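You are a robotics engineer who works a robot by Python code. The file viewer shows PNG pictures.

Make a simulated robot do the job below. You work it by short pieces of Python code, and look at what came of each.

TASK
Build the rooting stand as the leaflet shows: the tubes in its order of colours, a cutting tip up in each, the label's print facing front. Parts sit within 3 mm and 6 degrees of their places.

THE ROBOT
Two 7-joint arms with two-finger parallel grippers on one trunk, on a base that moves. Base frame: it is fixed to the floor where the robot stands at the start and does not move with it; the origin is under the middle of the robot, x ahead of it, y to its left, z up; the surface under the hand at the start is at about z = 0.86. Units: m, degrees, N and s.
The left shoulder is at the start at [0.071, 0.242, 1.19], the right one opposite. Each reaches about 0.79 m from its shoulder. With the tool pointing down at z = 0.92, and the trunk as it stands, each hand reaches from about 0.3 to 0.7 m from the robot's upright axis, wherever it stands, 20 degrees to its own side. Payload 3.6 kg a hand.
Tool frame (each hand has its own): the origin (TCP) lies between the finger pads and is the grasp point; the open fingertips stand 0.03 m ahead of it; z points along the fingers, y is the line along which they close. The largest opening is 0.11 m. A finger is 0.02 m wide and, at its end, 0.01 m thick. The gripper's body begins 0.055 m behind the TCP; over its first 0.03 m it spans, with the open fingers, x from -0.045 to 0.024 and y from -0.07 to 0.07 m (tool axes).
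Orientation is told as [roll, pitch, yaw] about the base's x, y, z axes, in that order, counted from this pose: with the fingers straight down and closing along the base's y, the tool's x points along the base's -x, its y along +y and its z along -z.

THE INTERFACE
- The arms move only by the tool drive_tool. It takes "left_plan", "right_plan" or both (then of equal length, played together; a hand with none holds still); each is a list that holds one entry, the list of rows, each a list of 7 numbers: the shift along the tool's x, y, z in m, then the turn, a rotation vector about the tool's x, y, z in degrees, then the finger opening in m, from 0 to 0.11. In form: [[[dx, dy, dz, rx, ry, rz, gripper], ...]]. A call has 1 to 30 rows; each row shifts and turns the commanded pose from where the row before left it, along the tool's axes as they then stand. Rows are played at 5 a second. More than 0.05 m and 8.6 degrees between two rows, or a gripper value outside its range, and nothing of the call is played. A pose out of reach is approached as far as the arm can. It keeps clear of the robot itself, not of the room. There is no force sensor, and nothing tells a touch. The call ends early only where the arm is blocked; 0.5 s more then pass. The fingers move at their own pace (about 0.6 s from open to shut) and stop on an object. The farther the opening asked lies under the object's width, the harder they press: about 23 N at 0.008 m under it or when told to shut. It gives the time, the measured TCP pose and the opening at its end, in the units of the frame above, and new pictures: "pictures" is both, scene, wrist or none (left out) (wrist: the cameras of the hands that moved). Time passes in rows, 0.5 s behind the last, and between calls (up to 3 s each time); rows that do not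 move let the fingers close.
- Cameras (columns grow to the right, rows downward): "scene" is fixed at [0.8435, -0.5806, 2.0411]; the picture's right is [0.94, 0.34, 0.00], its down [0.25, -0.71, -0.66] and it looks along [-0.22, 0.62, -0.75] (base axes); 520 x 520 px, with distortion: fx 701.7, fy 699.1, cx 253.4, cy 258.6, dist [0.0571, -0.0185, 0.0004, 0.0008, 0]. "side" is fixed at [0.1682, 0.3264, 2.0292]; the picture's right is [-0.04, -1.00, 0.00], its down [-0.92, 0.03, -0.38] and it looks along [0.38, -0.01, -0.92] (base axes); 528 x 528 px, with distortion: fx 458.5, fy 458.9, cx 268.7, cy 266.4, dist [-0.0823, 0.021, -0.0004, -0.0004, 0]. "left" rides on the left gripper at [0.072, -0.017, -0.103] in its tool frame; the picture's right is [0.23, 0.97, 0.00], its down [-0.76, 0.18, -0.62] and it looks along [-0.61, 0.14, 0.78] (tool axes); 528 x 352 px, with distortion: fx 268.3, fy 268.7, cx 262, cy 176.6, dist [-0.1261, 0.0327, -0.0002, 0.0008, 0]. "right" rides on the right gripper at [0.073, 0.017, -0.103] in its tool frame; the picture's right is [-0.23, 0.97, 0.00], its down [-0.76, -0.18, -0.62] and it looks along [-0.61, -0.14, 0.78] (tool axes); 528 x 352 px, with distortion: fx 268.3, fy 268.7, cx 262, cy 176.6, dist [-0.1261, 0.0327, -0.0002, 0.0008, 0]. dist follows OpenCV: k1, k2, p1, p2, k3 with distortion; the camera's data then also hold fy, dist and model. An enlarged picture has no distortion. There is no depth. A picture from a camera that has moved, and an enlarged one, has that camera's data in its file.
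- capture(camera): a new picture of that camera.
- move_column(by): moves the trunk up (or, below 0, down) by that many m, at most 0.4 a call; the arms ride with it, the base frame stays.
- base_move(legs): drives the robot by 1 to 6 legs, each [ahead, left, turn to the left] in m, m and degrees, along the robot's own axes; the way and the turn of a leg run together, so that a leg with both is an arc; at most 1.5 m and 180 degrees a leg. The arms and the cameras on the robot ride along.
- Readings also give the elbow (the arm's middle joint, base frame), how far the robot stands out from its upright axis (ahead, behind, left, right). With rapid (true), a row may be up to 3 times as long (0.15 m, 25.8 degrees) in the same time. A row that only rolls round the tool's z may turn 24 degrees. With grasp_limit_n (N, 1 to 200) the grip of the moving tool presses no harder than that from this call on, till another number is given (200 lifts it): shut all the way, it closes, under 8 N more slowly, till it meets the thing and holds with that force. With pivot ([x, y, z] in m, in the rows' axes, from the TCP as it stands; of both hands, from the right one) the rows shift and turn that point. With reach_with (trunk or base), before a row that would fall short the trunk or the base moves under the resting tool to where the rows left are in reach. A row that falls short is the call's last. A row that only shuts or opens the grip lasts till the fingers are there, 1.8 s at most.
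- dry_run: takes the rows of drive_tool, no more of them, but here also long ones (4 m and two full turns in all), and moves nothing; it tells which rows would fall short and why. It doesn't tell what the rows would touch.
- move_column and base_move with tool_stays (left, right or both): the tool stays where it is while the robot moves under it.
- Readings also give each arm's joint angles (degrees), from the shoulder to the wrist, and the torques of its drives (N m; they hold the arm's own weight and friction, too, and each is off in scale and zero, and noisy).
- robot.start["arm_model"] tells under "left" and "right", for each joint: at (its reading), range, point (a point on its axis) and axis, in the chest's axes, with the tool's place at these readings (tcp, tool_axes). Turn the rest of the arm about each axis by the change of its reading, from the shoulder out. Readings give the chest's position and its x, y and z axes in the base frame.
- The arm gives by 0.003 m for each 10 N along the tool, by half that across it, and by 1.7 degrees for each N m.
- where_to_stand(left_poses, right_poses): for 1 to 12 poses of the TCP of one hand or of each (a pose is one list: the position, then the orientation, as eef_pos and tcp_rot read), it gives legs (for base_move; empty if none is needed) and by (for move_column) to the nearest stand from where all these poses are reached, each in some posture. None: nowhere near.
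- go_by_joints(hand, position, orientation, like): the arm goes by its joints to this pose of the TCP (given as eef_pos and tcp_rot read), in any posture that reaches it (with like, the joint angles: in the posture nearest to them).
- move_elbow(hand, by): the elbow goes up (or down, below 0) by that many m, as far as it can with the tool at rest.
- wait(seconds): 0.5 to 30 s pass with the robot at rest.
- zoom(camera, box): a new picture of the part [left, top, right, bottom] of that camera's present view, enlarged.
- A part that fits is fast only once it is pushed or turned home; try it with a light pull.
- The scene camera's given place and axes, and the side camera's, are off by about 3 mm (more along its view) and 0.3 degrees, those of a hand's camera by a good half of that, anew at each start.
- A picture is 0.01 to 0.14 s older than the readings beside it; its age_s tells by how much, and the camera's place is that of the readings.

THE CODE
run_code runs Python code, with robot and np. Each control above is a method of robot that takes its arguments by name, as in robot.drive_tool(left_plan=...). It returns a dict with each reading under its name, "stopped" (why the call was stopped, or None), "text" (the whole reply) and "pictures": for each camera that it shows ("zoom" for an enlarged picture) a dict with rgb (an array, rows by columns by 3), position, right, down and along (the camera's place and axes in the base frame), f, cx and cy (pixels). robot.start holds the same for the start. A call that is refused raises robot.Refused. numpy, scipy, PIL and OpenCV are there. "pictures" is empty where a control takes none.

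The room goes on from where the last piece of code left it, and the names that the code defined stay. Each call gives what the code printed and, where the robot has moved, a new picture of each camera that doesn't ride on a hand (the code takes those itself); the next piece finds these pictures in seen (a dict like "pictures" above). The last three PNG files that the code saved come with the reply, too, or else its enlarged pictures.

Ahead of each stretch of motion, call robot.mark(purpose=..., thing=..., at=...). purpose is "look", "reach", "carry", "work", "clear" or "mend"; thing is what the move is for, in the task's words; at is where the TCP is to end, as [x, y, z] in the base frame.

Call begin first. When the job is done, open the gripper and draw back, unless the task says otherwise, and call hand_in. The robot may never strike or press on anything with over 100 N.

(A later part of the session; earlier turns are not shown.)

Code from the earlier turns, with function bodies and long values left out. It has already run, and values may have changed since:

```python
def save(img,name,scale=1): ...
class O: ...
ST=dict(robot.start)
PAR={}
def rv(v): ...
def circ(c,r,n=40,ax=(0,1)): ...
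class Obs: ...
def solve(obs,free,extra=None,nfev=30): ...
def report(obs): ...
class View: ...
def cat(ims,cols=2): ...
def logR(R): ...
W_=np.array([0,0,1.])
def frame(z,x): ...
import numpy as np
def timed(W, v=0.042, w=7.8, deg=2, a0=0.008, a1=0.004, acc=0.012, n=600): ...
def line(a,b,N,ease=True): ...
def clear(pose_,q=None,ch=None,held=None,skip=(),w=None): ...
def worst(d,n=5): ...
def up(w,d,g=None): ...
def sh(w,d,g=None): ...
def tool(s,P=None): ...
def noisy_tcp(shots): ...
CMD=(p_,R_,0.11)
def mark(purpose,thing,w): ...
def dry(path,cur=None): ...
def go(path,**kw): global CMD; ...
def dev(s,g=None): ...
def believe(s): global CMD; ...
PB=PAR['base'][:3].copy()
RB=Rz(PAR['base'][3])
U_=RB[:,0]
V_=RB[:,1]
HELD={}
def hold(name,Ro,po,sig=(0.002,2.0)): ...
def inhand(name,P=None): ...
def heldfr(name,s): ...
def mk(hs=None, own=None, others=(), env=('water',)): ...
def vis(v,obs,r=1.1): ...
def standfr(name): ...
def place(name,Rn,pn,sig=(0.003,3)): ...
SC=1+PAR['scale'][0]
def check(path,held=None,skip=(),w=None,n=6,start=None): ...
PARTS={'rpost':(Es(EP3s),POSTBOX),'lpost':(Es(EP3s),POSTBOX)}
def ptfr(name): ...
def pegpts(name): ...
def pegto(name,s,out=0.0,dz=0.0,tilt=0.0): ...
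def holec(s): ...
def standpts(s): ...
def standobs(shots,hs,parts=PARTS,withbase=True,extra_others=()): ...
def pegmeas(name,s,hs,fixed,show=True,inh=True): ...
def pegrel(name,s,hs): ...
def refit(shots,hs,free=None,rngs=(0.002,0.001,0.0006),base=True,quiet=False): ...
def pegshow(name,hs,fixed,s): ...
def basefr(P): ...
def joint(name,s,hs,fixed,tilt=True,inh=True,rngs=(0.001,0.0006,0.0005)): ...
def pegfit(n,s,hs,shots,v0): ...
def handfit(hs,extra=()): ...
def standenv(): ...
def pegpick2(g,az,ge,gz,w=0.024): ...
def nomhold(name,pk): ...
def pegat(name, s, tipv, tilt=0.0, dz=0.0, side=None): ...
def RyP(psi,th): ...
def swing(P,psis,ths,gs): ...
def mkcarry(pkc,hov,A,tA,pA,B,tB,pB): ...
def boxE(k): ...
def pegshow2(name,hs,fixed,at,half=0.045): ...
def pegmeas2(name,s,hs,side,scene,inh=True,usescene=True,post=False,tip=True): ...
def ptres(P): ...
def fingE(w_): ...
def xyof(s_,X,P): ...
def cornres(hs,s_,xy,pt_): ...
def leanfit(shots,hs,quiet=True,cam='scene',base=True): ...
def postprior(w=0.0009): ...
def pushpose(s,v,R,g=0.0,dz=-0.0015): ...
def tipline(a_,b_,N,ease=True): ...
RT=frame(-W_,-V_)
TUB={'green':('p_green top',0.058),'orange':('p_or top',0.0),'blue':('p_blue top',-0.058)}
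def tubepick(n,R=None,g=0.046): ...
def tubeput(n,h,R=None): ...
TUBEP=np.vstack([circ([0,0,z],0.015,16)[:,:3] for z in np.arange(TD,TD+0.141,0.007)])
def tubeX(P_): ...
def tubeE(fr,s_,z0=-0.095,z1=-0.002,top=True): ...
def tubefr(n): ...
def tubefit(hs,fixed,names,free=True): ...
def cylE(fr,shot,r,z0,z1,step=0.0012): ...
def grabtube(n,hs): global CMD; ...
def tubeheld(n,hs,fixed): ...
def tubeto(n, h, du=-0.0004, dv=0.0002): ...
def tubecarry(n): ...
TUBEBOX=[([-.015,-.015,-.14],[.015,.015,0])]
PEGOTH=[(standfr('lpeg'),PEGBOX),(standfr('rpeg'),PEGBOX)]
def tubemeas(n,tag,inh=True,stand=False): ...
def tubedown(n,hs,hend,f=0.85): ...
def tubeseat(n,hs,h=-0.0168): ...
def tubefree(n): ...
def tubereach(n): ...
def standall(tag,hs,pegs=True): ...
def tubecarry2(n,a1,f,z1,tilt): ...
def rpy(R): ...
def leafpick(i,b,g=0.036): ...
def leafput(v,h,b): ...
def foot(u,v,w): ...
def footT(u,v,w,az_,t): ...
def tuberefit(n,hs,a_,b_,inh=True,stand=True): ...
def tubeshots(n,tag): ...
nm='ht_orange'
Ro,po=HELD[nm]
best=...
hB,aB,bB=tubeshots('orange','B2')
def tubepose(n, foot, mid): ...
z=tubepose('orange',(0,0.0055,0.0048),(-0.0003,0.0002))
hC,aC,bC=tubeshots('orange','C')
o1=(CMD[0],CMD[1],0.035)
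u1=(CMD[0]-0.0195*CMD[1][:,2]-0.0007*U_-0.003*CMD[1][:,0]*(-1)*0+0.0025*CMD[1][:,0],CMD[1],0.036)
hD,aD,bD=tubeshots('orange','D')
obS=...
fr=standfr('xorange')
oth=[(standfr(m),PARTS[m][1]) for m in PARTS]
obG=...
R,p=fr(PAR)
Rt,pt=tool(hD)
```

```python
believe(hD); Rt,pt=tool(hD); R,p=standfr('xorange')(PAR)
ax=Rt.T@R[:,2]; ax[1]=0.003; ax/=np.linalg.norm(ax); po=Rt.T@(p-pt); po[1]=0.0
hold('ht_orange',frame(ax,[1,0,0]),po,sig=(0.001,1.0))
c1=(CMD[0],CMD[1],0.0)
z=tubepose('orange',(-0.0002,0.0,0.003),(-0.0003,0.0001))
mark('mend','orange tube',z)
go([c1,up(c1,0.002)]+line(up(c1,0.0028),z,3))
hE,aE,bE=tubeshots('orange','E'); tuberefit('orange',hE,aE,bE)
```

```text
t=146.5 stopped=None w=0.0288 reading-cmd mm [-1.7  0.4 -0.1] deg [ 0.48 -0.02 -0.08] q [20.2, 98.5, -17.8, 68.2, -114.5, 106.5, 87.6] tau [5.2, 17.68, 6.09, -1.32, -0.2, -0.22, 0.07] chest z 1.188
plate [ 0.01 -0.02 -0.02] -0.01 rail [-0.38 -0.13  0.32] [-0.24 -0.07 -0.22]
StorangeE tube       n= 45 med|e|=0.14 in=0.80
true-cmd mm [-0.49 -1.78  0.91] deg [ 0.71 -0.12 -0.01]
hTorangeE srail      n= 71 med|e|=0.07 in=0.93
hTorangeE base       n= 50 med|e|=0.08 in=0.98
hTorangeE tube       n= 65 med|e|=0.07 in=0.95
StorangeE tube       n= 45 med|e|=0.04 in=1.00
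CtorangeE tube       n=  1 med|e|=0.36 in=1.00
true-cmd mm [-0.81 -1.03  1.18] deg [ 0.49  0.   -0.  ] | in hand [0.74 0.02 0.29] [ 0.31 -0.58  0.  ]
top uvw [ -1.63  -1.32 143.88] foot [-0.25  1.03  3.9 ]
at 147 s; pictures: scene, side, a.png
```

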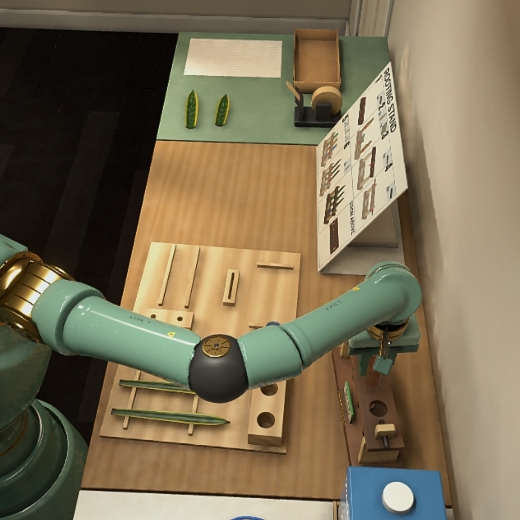

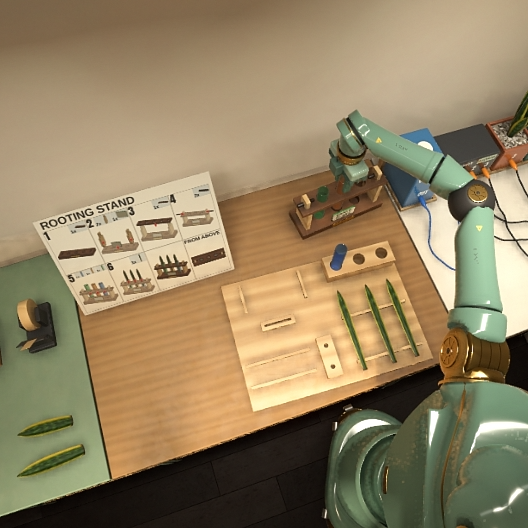

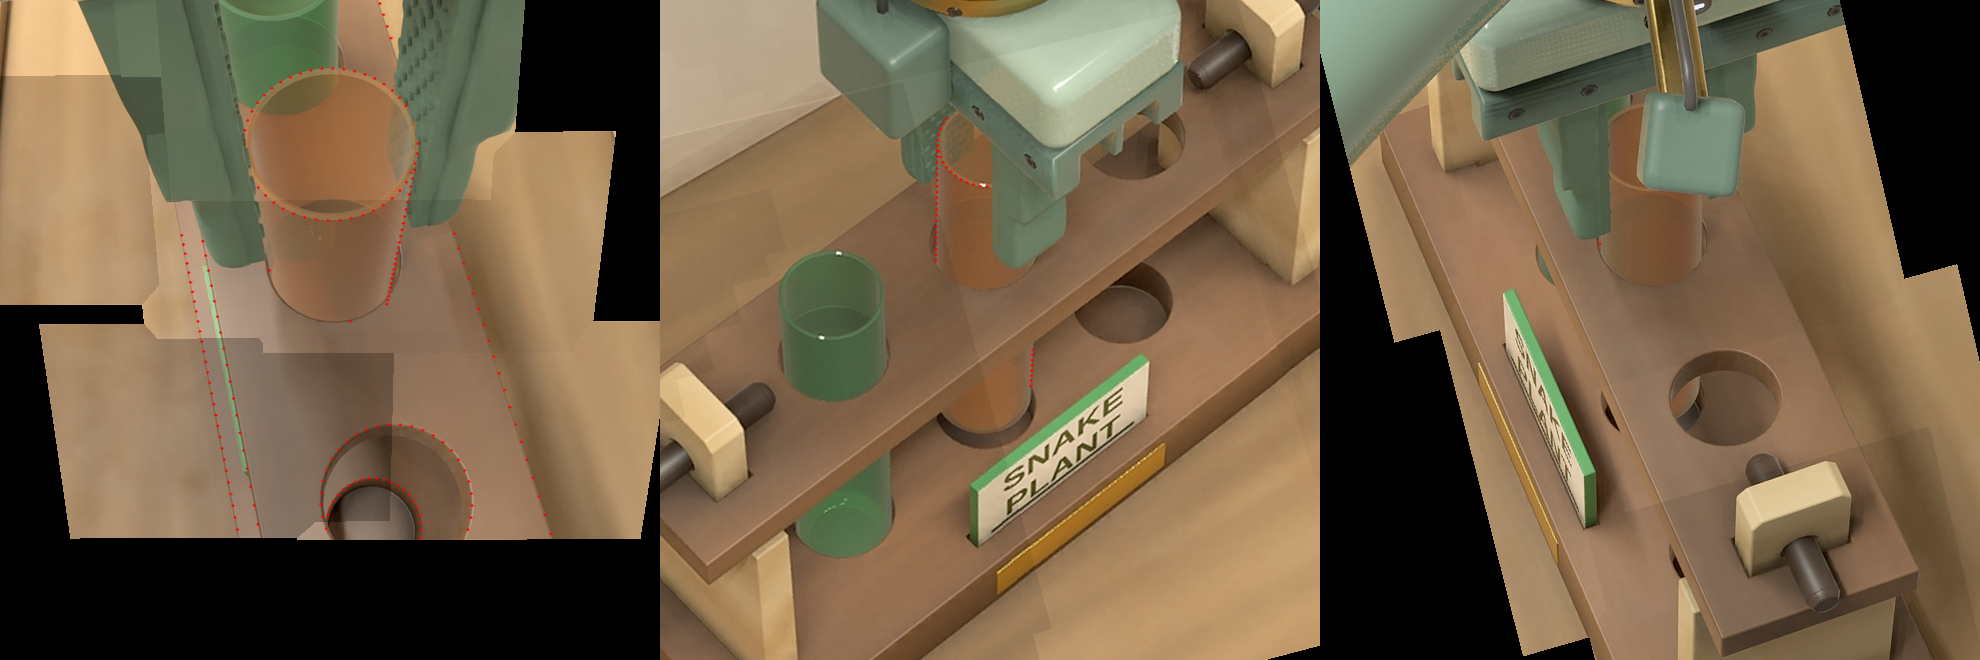

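```python
believe(hE)
e=tubepose('orange',(-0.0001,0.0,0.002),(-0.0004,-0.0001)); z=tubepose('orange',(-0.0001,0.0,-0.0035),(-0.0004,-0.0001))
mark('carry','orange tube',tubeto('orange',-0.016))
go([e,line(e,z,2,False)[0],z])
hF,aF,bF=tubeshots('orange','F'); tuberefit('orange',hF,aF,bF,stand=False)
```

```text
t=147.6 stopped=None w=0.0288 reading-cmd mm [ 0.7  1.  -1.4] deg [-0.15  0.06  0.02] q [14.7, 96.7, -11.4, 67.1, -117.7, 108.3, 86.8] tau [6.32, 17.98, 6.22, -0.72, -0.18, -0.24, 0.04] chest z 1.188
StorangeF tube       n= 44 med|e|=0.06 in=0.98
CtorangeF tube       n=  2 med|e|=0.03 in=1.00
true-cmd mm [0.09 0.35 0.41] deg [-0.09  0.08 -0.01]
hTorangeF srail      n= 72 med|e|=0.07 in=0.93
hTorangeF base       n= 51 med|e|=0.08 in=1.00
hTorangeF tube       n= 68 med|e|=0.07 in=0.93
StorangeF tube       n= 44 med|e|=0.05 in=1.00
CtorangeF tube       n=  2 med|e|=0.03 in=1.00
true-cmd mm [0.36 0.25 0.17] deg [-0.15  0.14 -0.01] | in hand [ 0.67 -0.01  0.37] [ 0.28 -0.69 -0.  ]
top uvw [ -0.11  -0.04 136.59] foot [-0.18  0.19 -3.41]
at 148 s; pictures: scene, side, a.png
```

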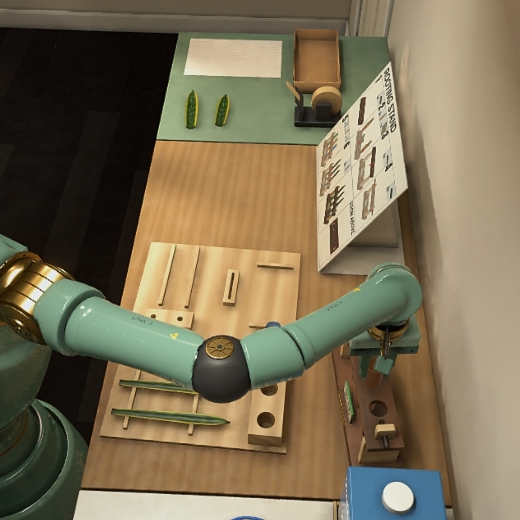

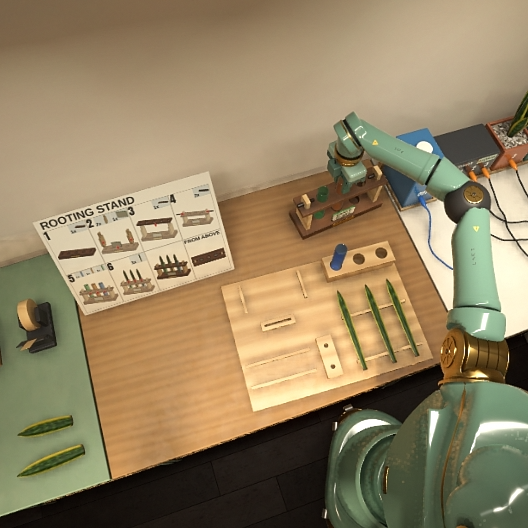

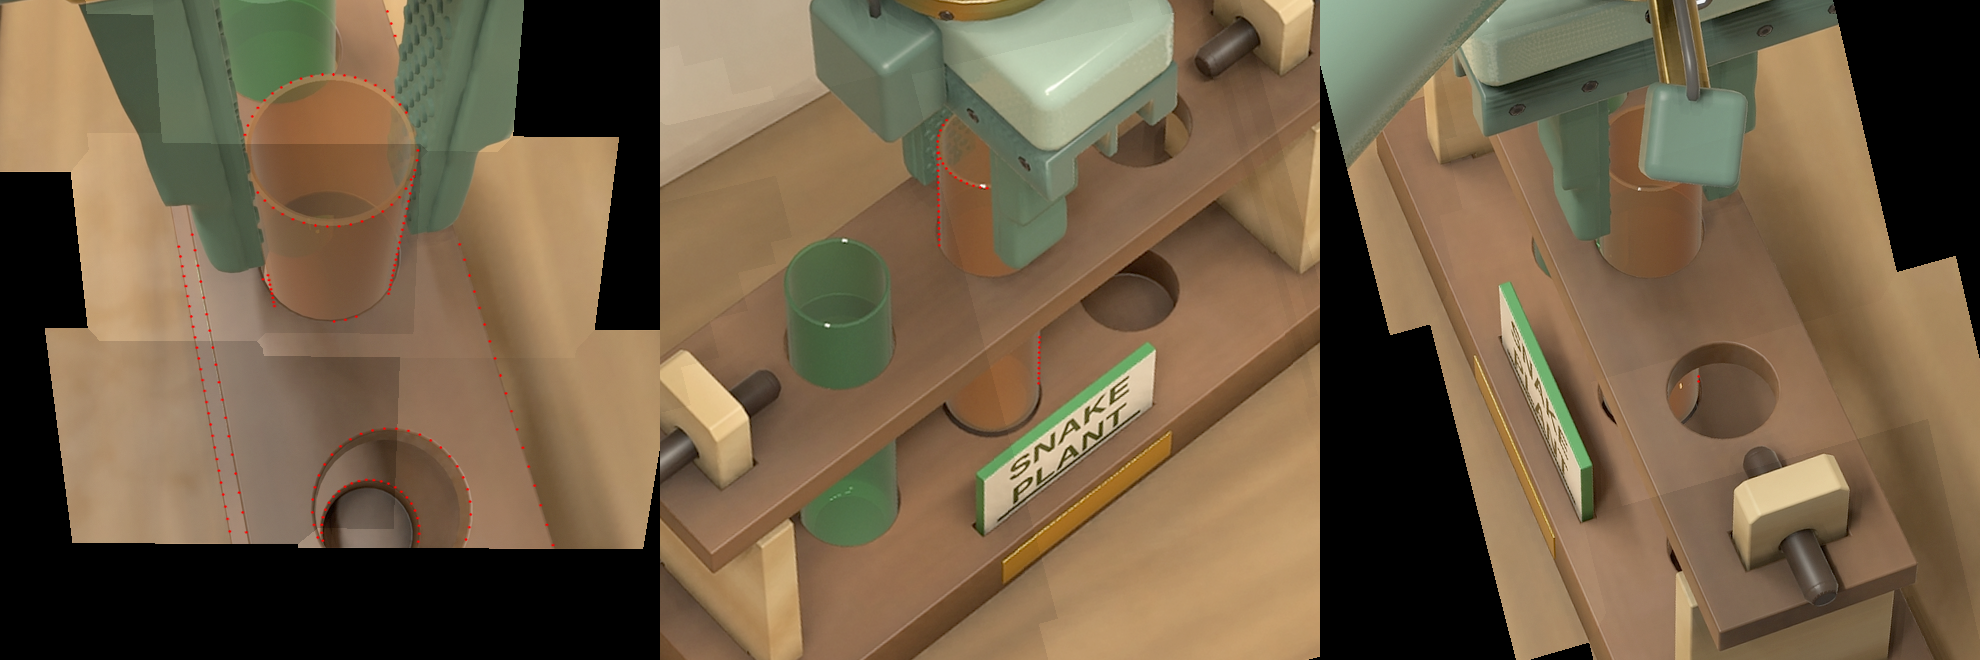

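```python
believe(hF); z=tubeto('orange',-0.0163,-0.0003,0.0)
mark('carry','orange tube',z)
go(line(CMD,z,4))
hG,aG,bG=tubeshots('orange','G'); tuberefit('orange',hG,aG,bG,stand=False)
hold('ht_blue',*HELD['ht_green'])
op=(CMD[0],CMD[1],0.046); pk=tubepick('blue'); pre=up(pk,0.045); pkc=(pk[0],pk[1],0.0); hov=tubeto('blue',0.102)
for nm,via in (('plain',[up(op,0.035),up(op,0.075),up(pk,0.075)]),('high',[up(op,0.05),up(op,0.11),up(pk,0.12)])):
    p1=timed([op]+via+[pre]); p2=line(pre,pk,3)
    p3=timed([pkc,up(pkc,0.06),sh(pkc,0.11*W_+0.04*U_-0.03*V_),sh(hov,0.018*W_-0.06*U_+0.02*V_),up(hov,0.012),hov])
    print(nm,len(p1),len(p3),dry(p1+p2+p3)[:250])
```

```text
t=148.7 stopped=None w=0.0288 reading-cmd mm [ 0.   2.1 -0.2] deg [0.17 0.02 0.01] q [14.2, 95.3, -11.2, 66.8, -118.3, 107.1, 87.3] tau [5.18, 16.64, 5.47, -0.22, -0.18, -0.11, 0.03] chest z 1.1896
StorangeG tube       n= 43 med|e|=0.06 in=0.95
CtorangeG tube       n=  6 med|e|=0.05 in=1.00
true-cmd mm [0.99 0.32 0.83] deg [0.09 0.04 0.02]
hTorangeG srail      n= 67 med|e|=0.05 in=0.91
hTorangeG base       n= 50 med|e|=0.07 in=0.96
hTorangeG tube       n= 62 med|e|=0.07 in=0.92
StorangeG tube       n= 43 med|e|=0.06 in=0.98
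CtorangeG tube       n=  6 med|e|=0.05 in=1.00
true-cmd mm [1.05 0.38 0.83] deg [0.16 0.04 0.01] | in hand [0.72 0.   0.33] [ 0.2  -0.58  0.  ]
top uvw [  0.82  -0.06 124.57] foot [  0.7    0.09 -15.43]
plain 12 13 every row is in reach
high 13 13 every row is in reach
at 149 s; pictures: scene, side, a.png
```

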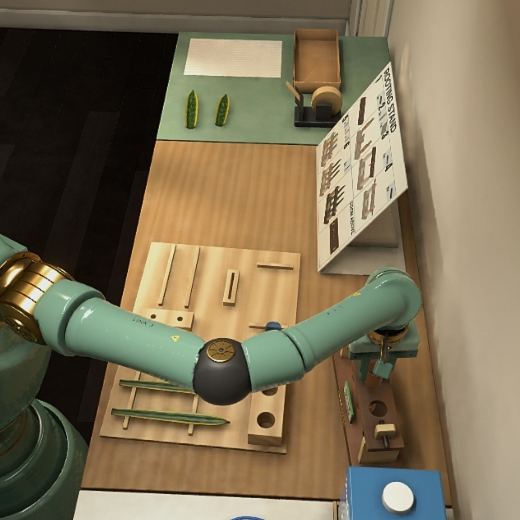

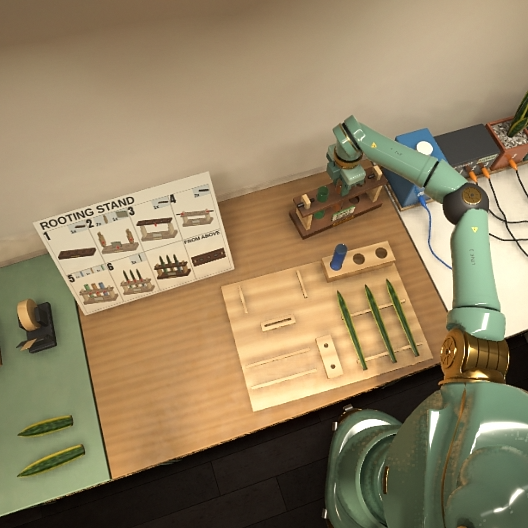

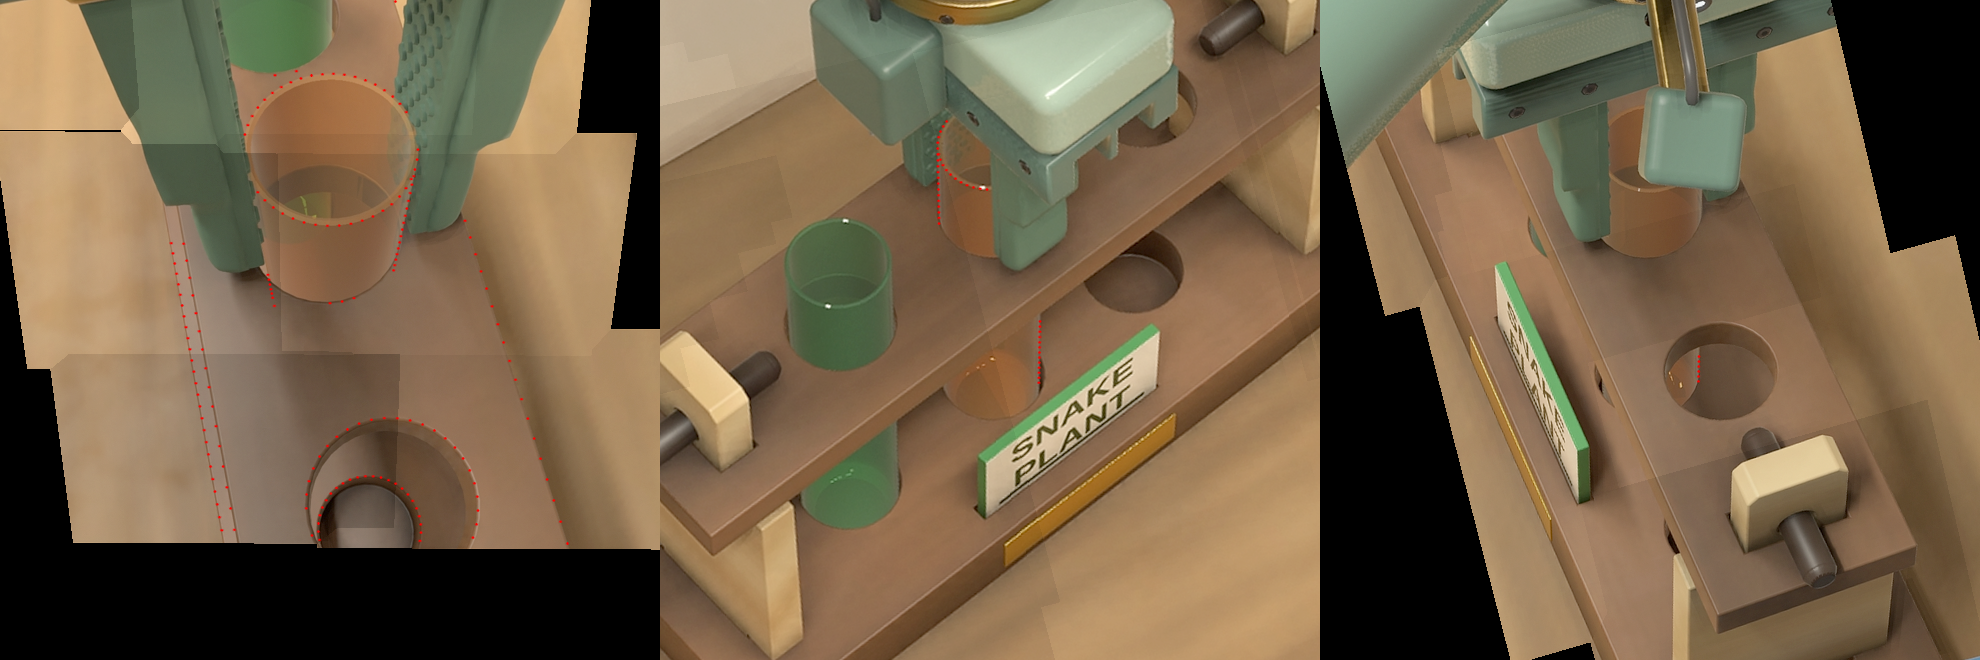

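```python
tubefree('orange')
hP,obh=tubereach('blue')
a2,b2,ob=standall('tb',hP)
save(cat([vis(View(hP,PAR['p_blue top']-0.04*W_,0.08,660).gam(),obh,0.8).img]+[vis(View(s_,PB+0.05*W_,0.15,660).gam(),ob,0.6).img for s_ in (a2,b2)],3),'a.png')
```

```text
t=149.4 stopped=None w=0.0457 reading-cmd mm [0.4 1.2 0. ] deg [ 0.07 -0.02  0.11] q [14.1, 95.2, -11.1, 66.8, -118.4, 107.1, 87.4] tau [6.26, 17.58, 5.73, -0.53, -0.16, -0.19, 0.03] chest z 1.1895
rows 12 | clear: finger/sorange 7@1, finger/srail 9@0, finger/blue 19@11, finger/sgreen 31@0, body/sorange 62@0, body/sgreen 63@0
   joints: min margin 29 (J4, row 11), max err 0.0000, end [  47  108  -39  115 -109  103  126] m=29
t=152.1 stopped=None w=0.0457 reading-cmd mm [-2.2  0.7 -0.6] deg [-0.05 -0.13 -0.08] q [48.6, 108.0, -39.8, 115.3, -109.5, 103.8, 126.3] tau [4.62, 10.99, 6.01, -1.01, -0.08, -0.24, -0.06] chest z 1.1895
[0.6127, -0.1622, 1.2611]
hPblue    blue       n=110 med|e|=0.03 in=0.96
true-cmd mm [-0.66 -0.45 -1.07] deg [-0.05 -0.14 -0.06]
plate shift uvw mm [ 0.02  0.02 -0.01] yaw 0.085
Stb       green      n= 48 med|e|=0.05 in=1.00
Ctb       green      n= 79 med|e|=0.05 in=0.97
Ctb       orange     n= 79 med|e|=0.04 in=0.91
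rpost [-0.62  0.23  0.43] [ 0.08 -0.06  0.67]
lpost [0.01 0.6  0.62] [ 0.07 -0.11 -0.49]
slabel [-0.01 -0.06  0.12] [ 0.39 -0.14  0.1 ]
srail [-0.46  0.01  0.51] [-0.05  0.16 -0.22]
sgreen [-0.83  0.11  0.29] [ 0.23 -0.03  0.  ]
sorange [ 0.78  0.29 -0.54] [-0.   -0.03  0.  ]
at 152 s; pictures: scene, side, a.png
```

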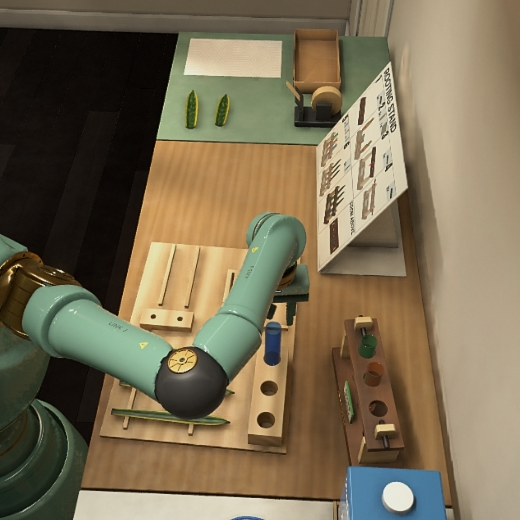

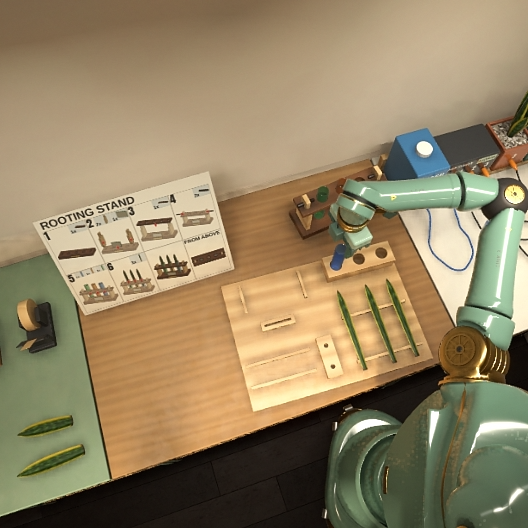

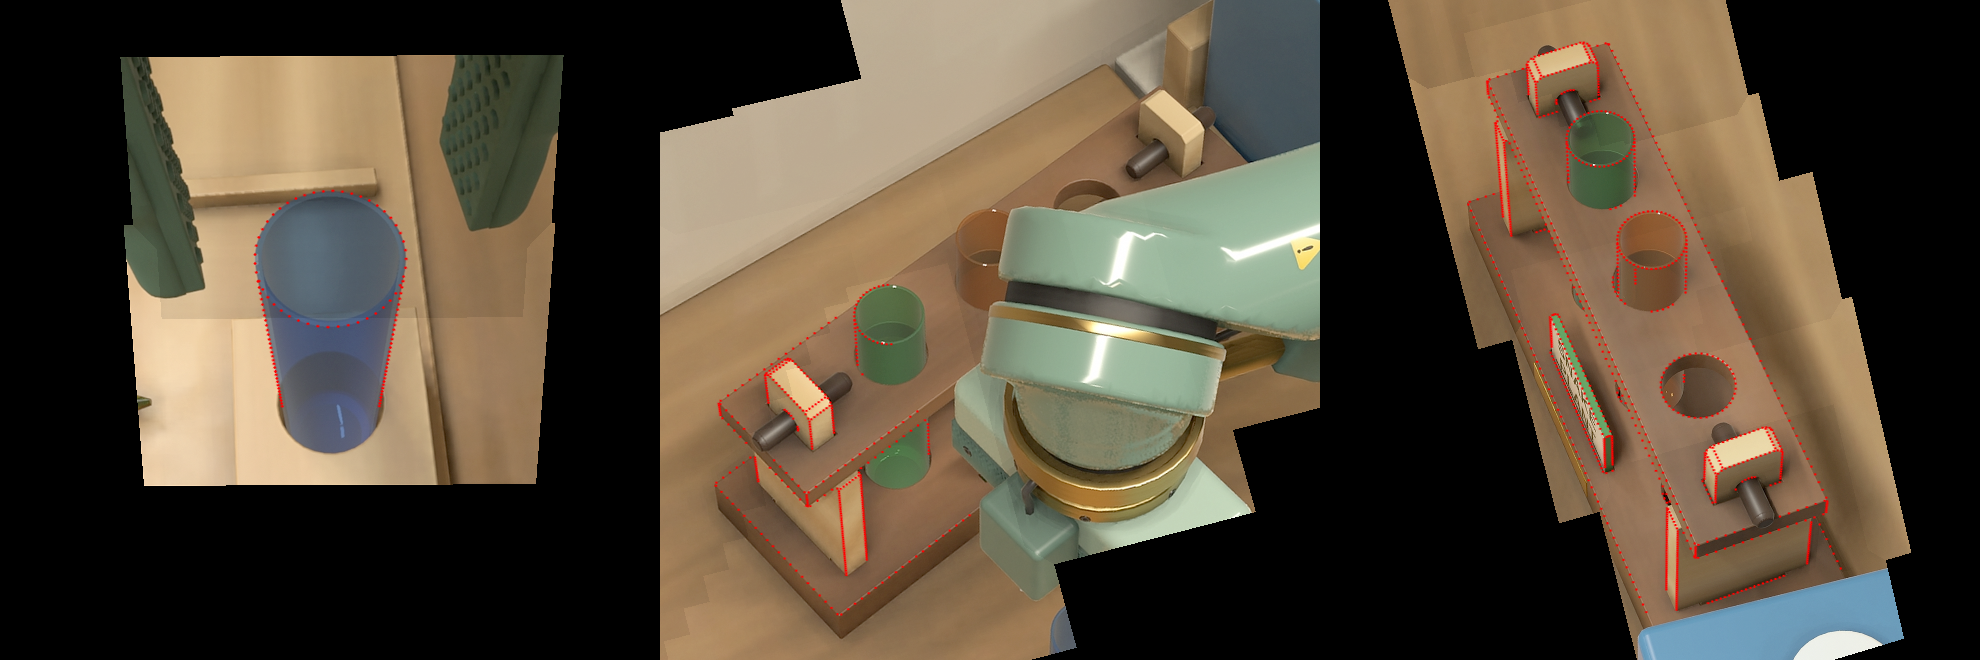

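```python
hQ,a2,b2=grabtube('blue',hP)
tubeheld('blue',hQ,(a2,b2))
pkc=CMD; hov=tubeto('blue',0.103)
l0=[up(pkc,x) for x in (0.005,0.015,0.030)]
p3=l0+timed([l0[-1],up(pkc,0.07),sh(pkc,0.12*W_+0.04*U_-0.06*V_),sh(hov,0.024*W_-0.065*U_+0.0*V_),sh(hov,0.016*W_-0.008*U_),hov],a0=0.02)
check(p3,held=TUBEP,w=0.03,skip=('tubeblock','tray','table')); print(dry(p3))
```

```text
rows 7 | clear: arm/tubeblock 239@6
   joints: min margin 28 (J4, row 6), max err 0.0000, end [  51  106  -49  116 -111   96  130] m=28
t=154.2 stopped=None w=0.0290 reading-cmd mm [ 0.3  1.6 -1. ] deg [-0.32 -0.02  0.02] q [48.4, 106.4, -47.1, 116.0, -110.0, 95.2, 130.6] tau [3.69, 9.94, 6.28, -0.63, -0.15, -0.17, 0.03] chest z 1.1895
hQblue    blue       n= 85 med|e|=0.02 in=0.96
Sqblue    blue       n= 42 med|e|=0.02 in=0.98
Cqblue    blue       n= 21 med|e|=0.03 in=1.00
true-cmd mm [ 0.57  0.11 -0.88] deg [-0.26 -0.06 -0.04] tube moved [ 0.36  0.55 -0.04] [ 0.07 -0.17]
in hand [-0.5   0.01  3.16] [0.26 0.23]
rows 15 | clear: held/rpeg 9@14, held/srail 10@14, held/rpostt 28@14, held/sorange 28@14, held/rpost 35@14, held/leaf1 46@0
   joints: min margin 28 (J4, row 0), max err 0.0000, end [  18  110  -19   57 -107  115   70] m=36
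every row is in reach
at 154 s; pictures: scene, side, a.png
```

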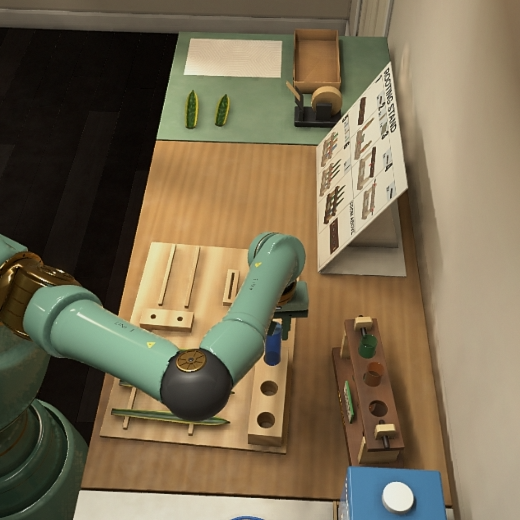

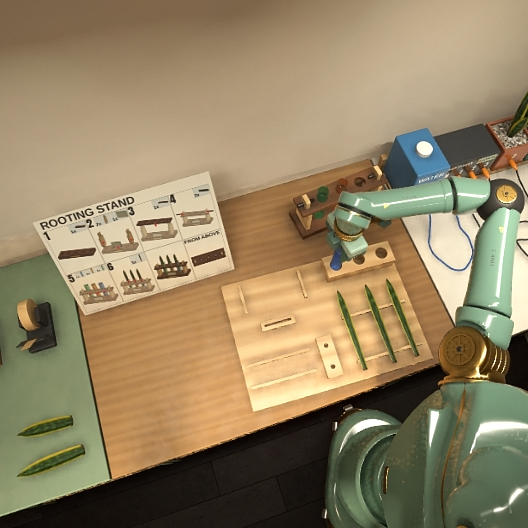

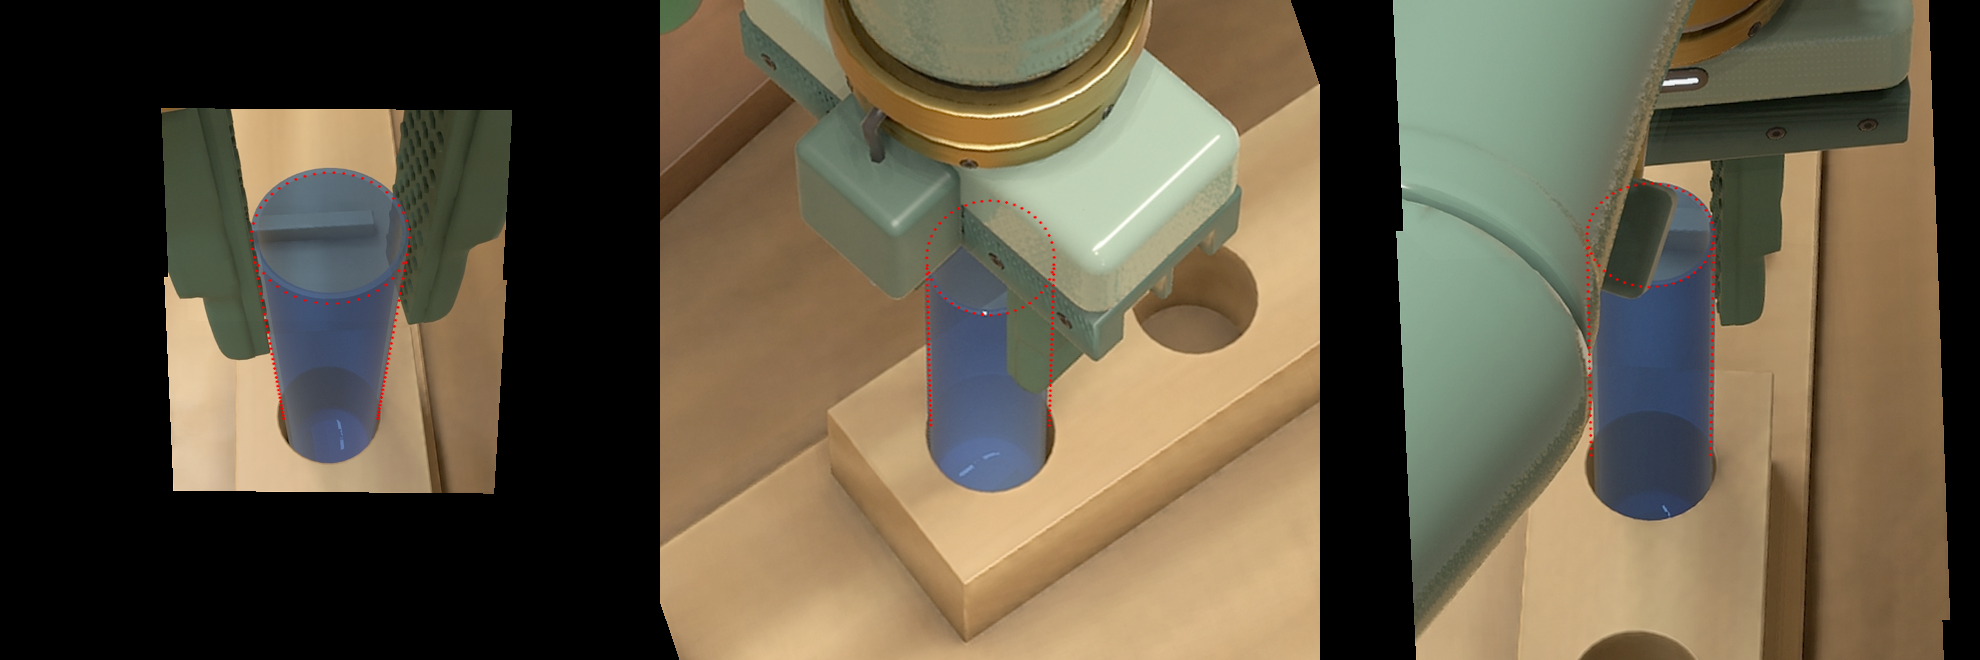

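```python
mark('carry','blue tube',hov)
if go(p3):
    print(ST['right_elbow'])
    hA,aA,bA=tubeshots('blue','A'); tuberefit('blue',hA,aA,bA)
```

```text
t=157.8 stopped=None w=0.0290 reading-cmd mm [-1.6 -0.4 -2.3] deg [0.03 0.09 0.12] q [17.8, 110.7, -19.6, 57.2, -106.0, 114.9, 70.0] tau [5.18, 18.03, 5.1, -2.31, -0.09, -0.15, -0.03] chest z 1.1882
[0.6152, -0.1209, 1.2901]
plate [ 0.01 -0.03  0.02] 0.0 rail [-0.43  0.03  0.49] [-0.06  0.17 -0.23]
StblueA   tube       n= 89 med|e|=0.05 in=0.97
CtblueA   tube       n= 42 med|e|=0.05 in=0.98
true-cmd mm [-0.09 -0.59 -0.61] deg [-0.02  0.12  0.05]
hTblueA   rpost      n= 77 med|e|=0.11 in=1.00
hTblueA   lpost      n= 16 med|e|=0.07 in=1.00
hTblueA   srail      n= 70 med|e|=0.11 in=0.97
hTblueA   base       n= 39 med|e|=0.10 in=1.00
hTblueA   tube       n=111 med|e|=0.05 in=0.98
StblueA   tube       n= 91 med|e|=0.04 in=0.98
CtblueA   tube       n= 42 med|e|=0.04 in=1.00
true-cmd mm [ 0.02 -0.28 -0.68] deg [-0.02  0.18  0.06] | in hand [ 0.2   0.15 -0.2 ] [ 0.02  0.06 -0.  ]
top uvw [ -0.67  -0.22 242.5 ] foot [ -1.04  -0.25 102.5 ]
at 158 s; pictures: scene, side, a.png
```

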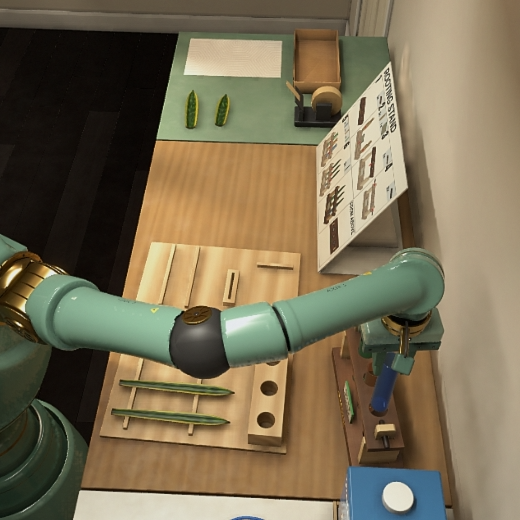

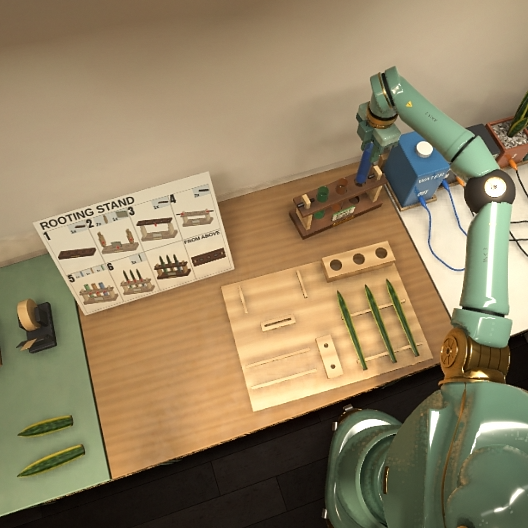

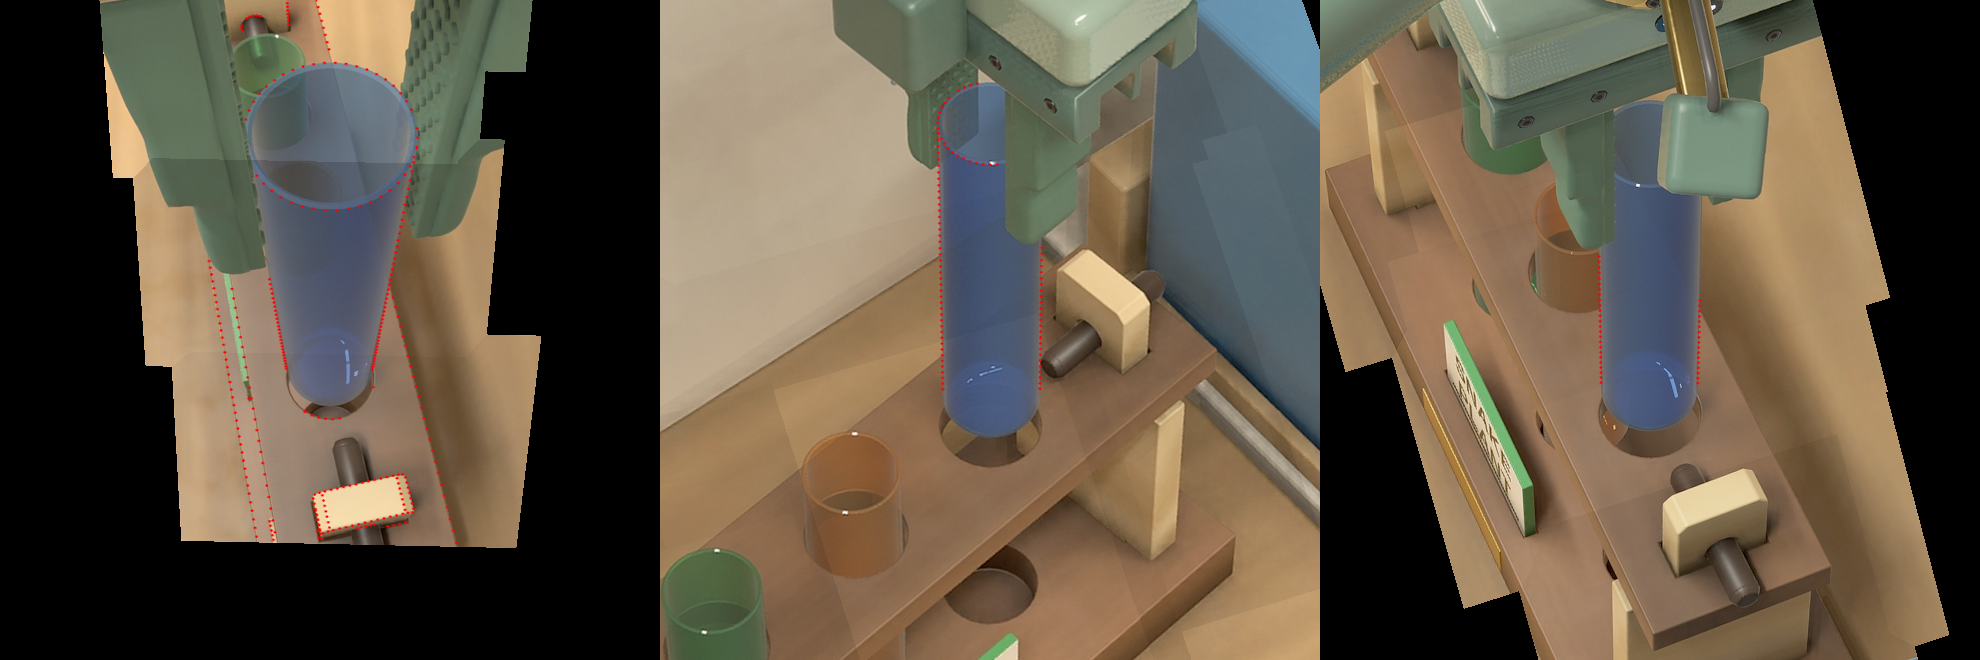

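```python
believe(hA)
z=tubeto('blue',0.085,-0.0006,0.0); e=tubeto('blue',0.0955,-0.0006,0.0)
mark('carry','blue tube',tubeto('blue',-0.016))
go([line(CMD,e,2,False)[0],e]+line(e,z,3,False))
hB,aB,bB=tubeshots('blue','B'); tuberefit('blue',hB,aB,bB)
```

```text
t=159.3 stopped=None w=0.0290 reading-cmd mm [-1.2  0.6  0.1] deg [-0.06  0.14  0.12] q [20.5, 109.2, -22.1, 58.9, -106.3, 112.9, 72.1] tau [4.33, 17.17, 5.82, -2.04, -0.17, -0.27, 0.01] chest z 1.1882
plate [ 0.   -0.01  0.01] -0.0 rail [-0.39  0.03  0.38] [-0.07  0.14 -0.23]
StblueB   tube       n= 90 med|e|=0.05 in=0.97
CtblueB   tube       n= 41 med|e|=0.04 in=0.90
true-cmd mm [-0.04 -0.05  0.63] deg [-0.02  0.19  0.09]
hTblueB   rpost      n= 78 med|e|=0.09 in=1.00
hTblueB   srail      n= 65 med|e|=0.12 in=0.97
hTblueB   base       n= 37 med|e|=0.05 in=1.00
hTblueB   tube       n=109 med|e|=0.04 in=0.94
StblueB   tube       n= 89 med|e|=0.04 in=0.99
CtblueB   tube       n= 41 med|e|=0.05 in=0.98
true-cmd mm [ 0.02 -0.07  0.79] deg [-0.01  0.23  0.09] | in hand [ 0.16  0.11 -0.15] [ 0.    0.08 -0.  ]
top uvw [ -0.58  -0.02 225.74] foot [-1.14  0.13 85.75]
at 159 s; pictures: scene, side, a.png
```

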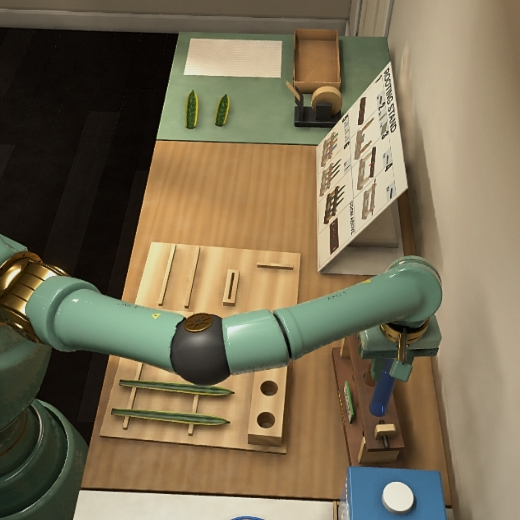

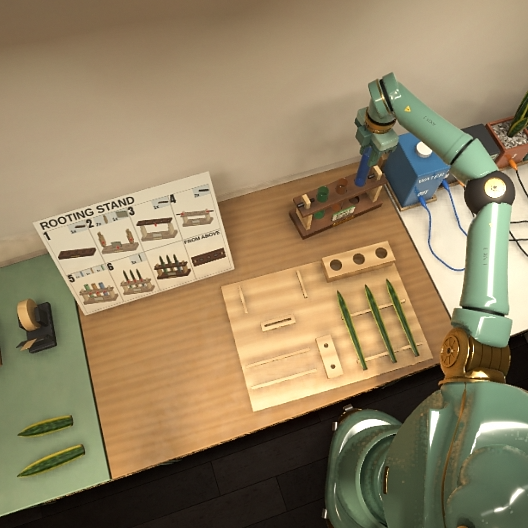

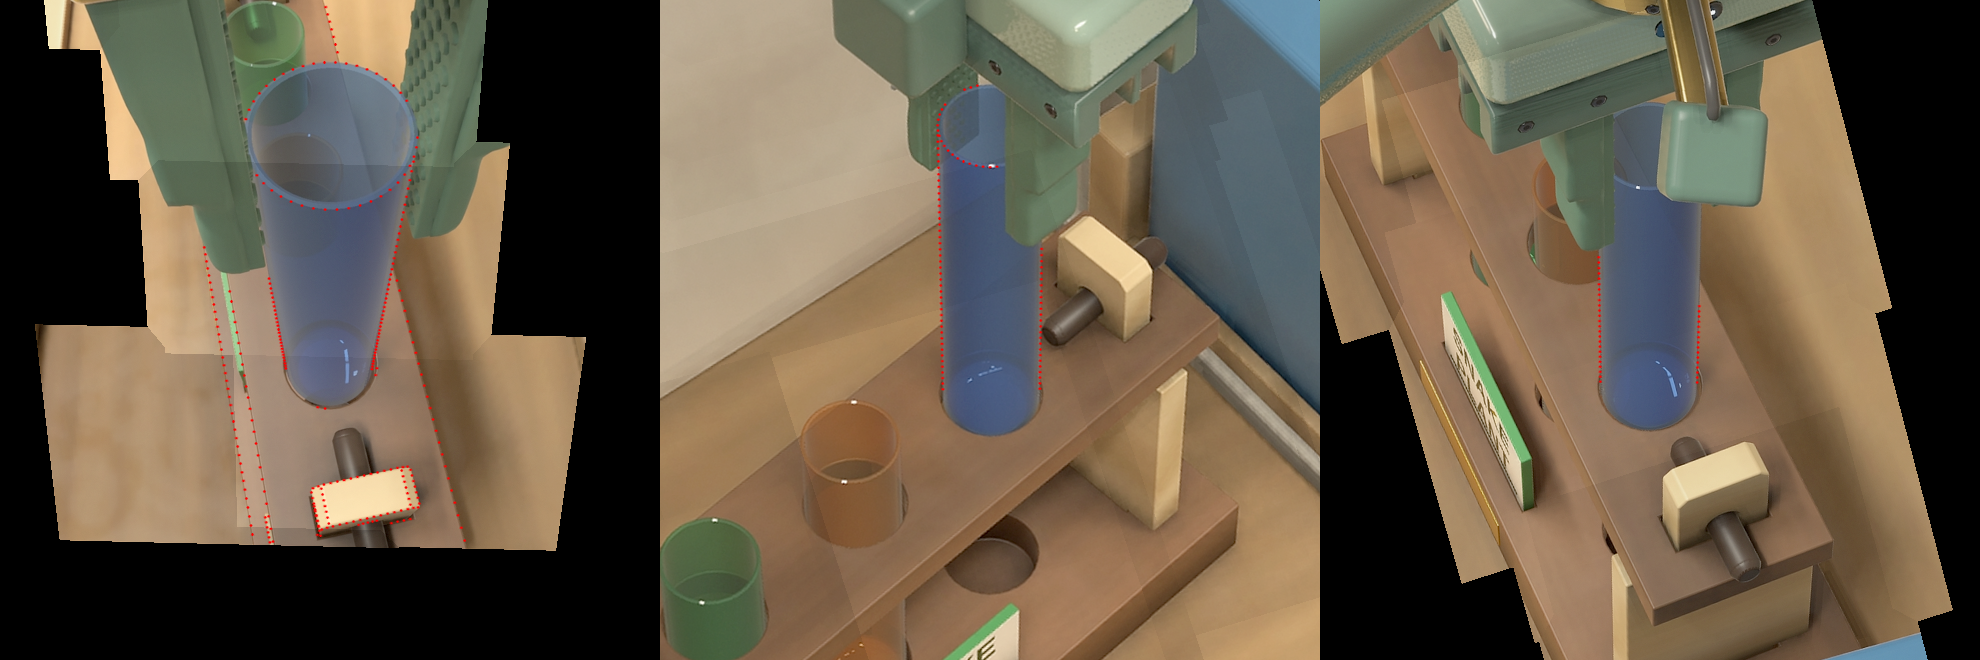

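```python
believe(hB)
m=tubeto('blue',0.078,-0.0006,0.0); z=tubeto('blue',0.005,-0.0003,0.0)
go([m]+line(m,z,7)[1:] if False else line(CMD,z,8))
hC,aC,bC=tubeshots('blue','C'); tuberefit('blue',hC,aC,bC)
```

```text
t=161.7 stopped=None w=0.0290 reading-cmd mm [ 0.5  2.  -1.3] deg [ 0.07 -0.22  0.12] q [30.8, 103.2, -37.1, 63.6, -103.8, 100.2, 80.5] tau [4.17, 18.13, 5.68, -2.23, -0.26, -0.33, -0.01] chest z 1.1882
plate [ 0.2   0.16 -0.03] 0.36 rail [ 0.49 -0.18  0.32] [-0.21  0.04 -0.32]
StblueC   tube       n= 46 med|e|=0.05 in=0.96
CtblueC   tube       n=  1 med|e|=0.03 in=1.00
true-cmd mm [ 1.69  0.95 -1.46] deg [ 0.11 -0.29  0.06]
hTblueC   rpost      n= 73 med|e|=0.15 in=0.95
hTblueC   srail      n= 61 med|e|=0.08 in=0.92
hTblueC   base       n= 28 med|e|=0.19 in=0.93
hTblueC   tube       n= 75 med|e|=0.06 in=0.92
StblueC   tube       n= 46 med|e|=0.03 in=0.98
CtblueC   tube       n=  1 med|e|=0.07 in=1.00
true-cmd mm [ 1.54  0.99 -1.31] deg [ 0.11 -0.44  0.06] | in hand [ 0.16  0.11 -0.22] [-0.05  0.07 -0.  ]
top uvw [  0.98   0.14 143.78] foot [1.94 0.01 3.79]
at 162 s; pictures: scene, side, a.png
```

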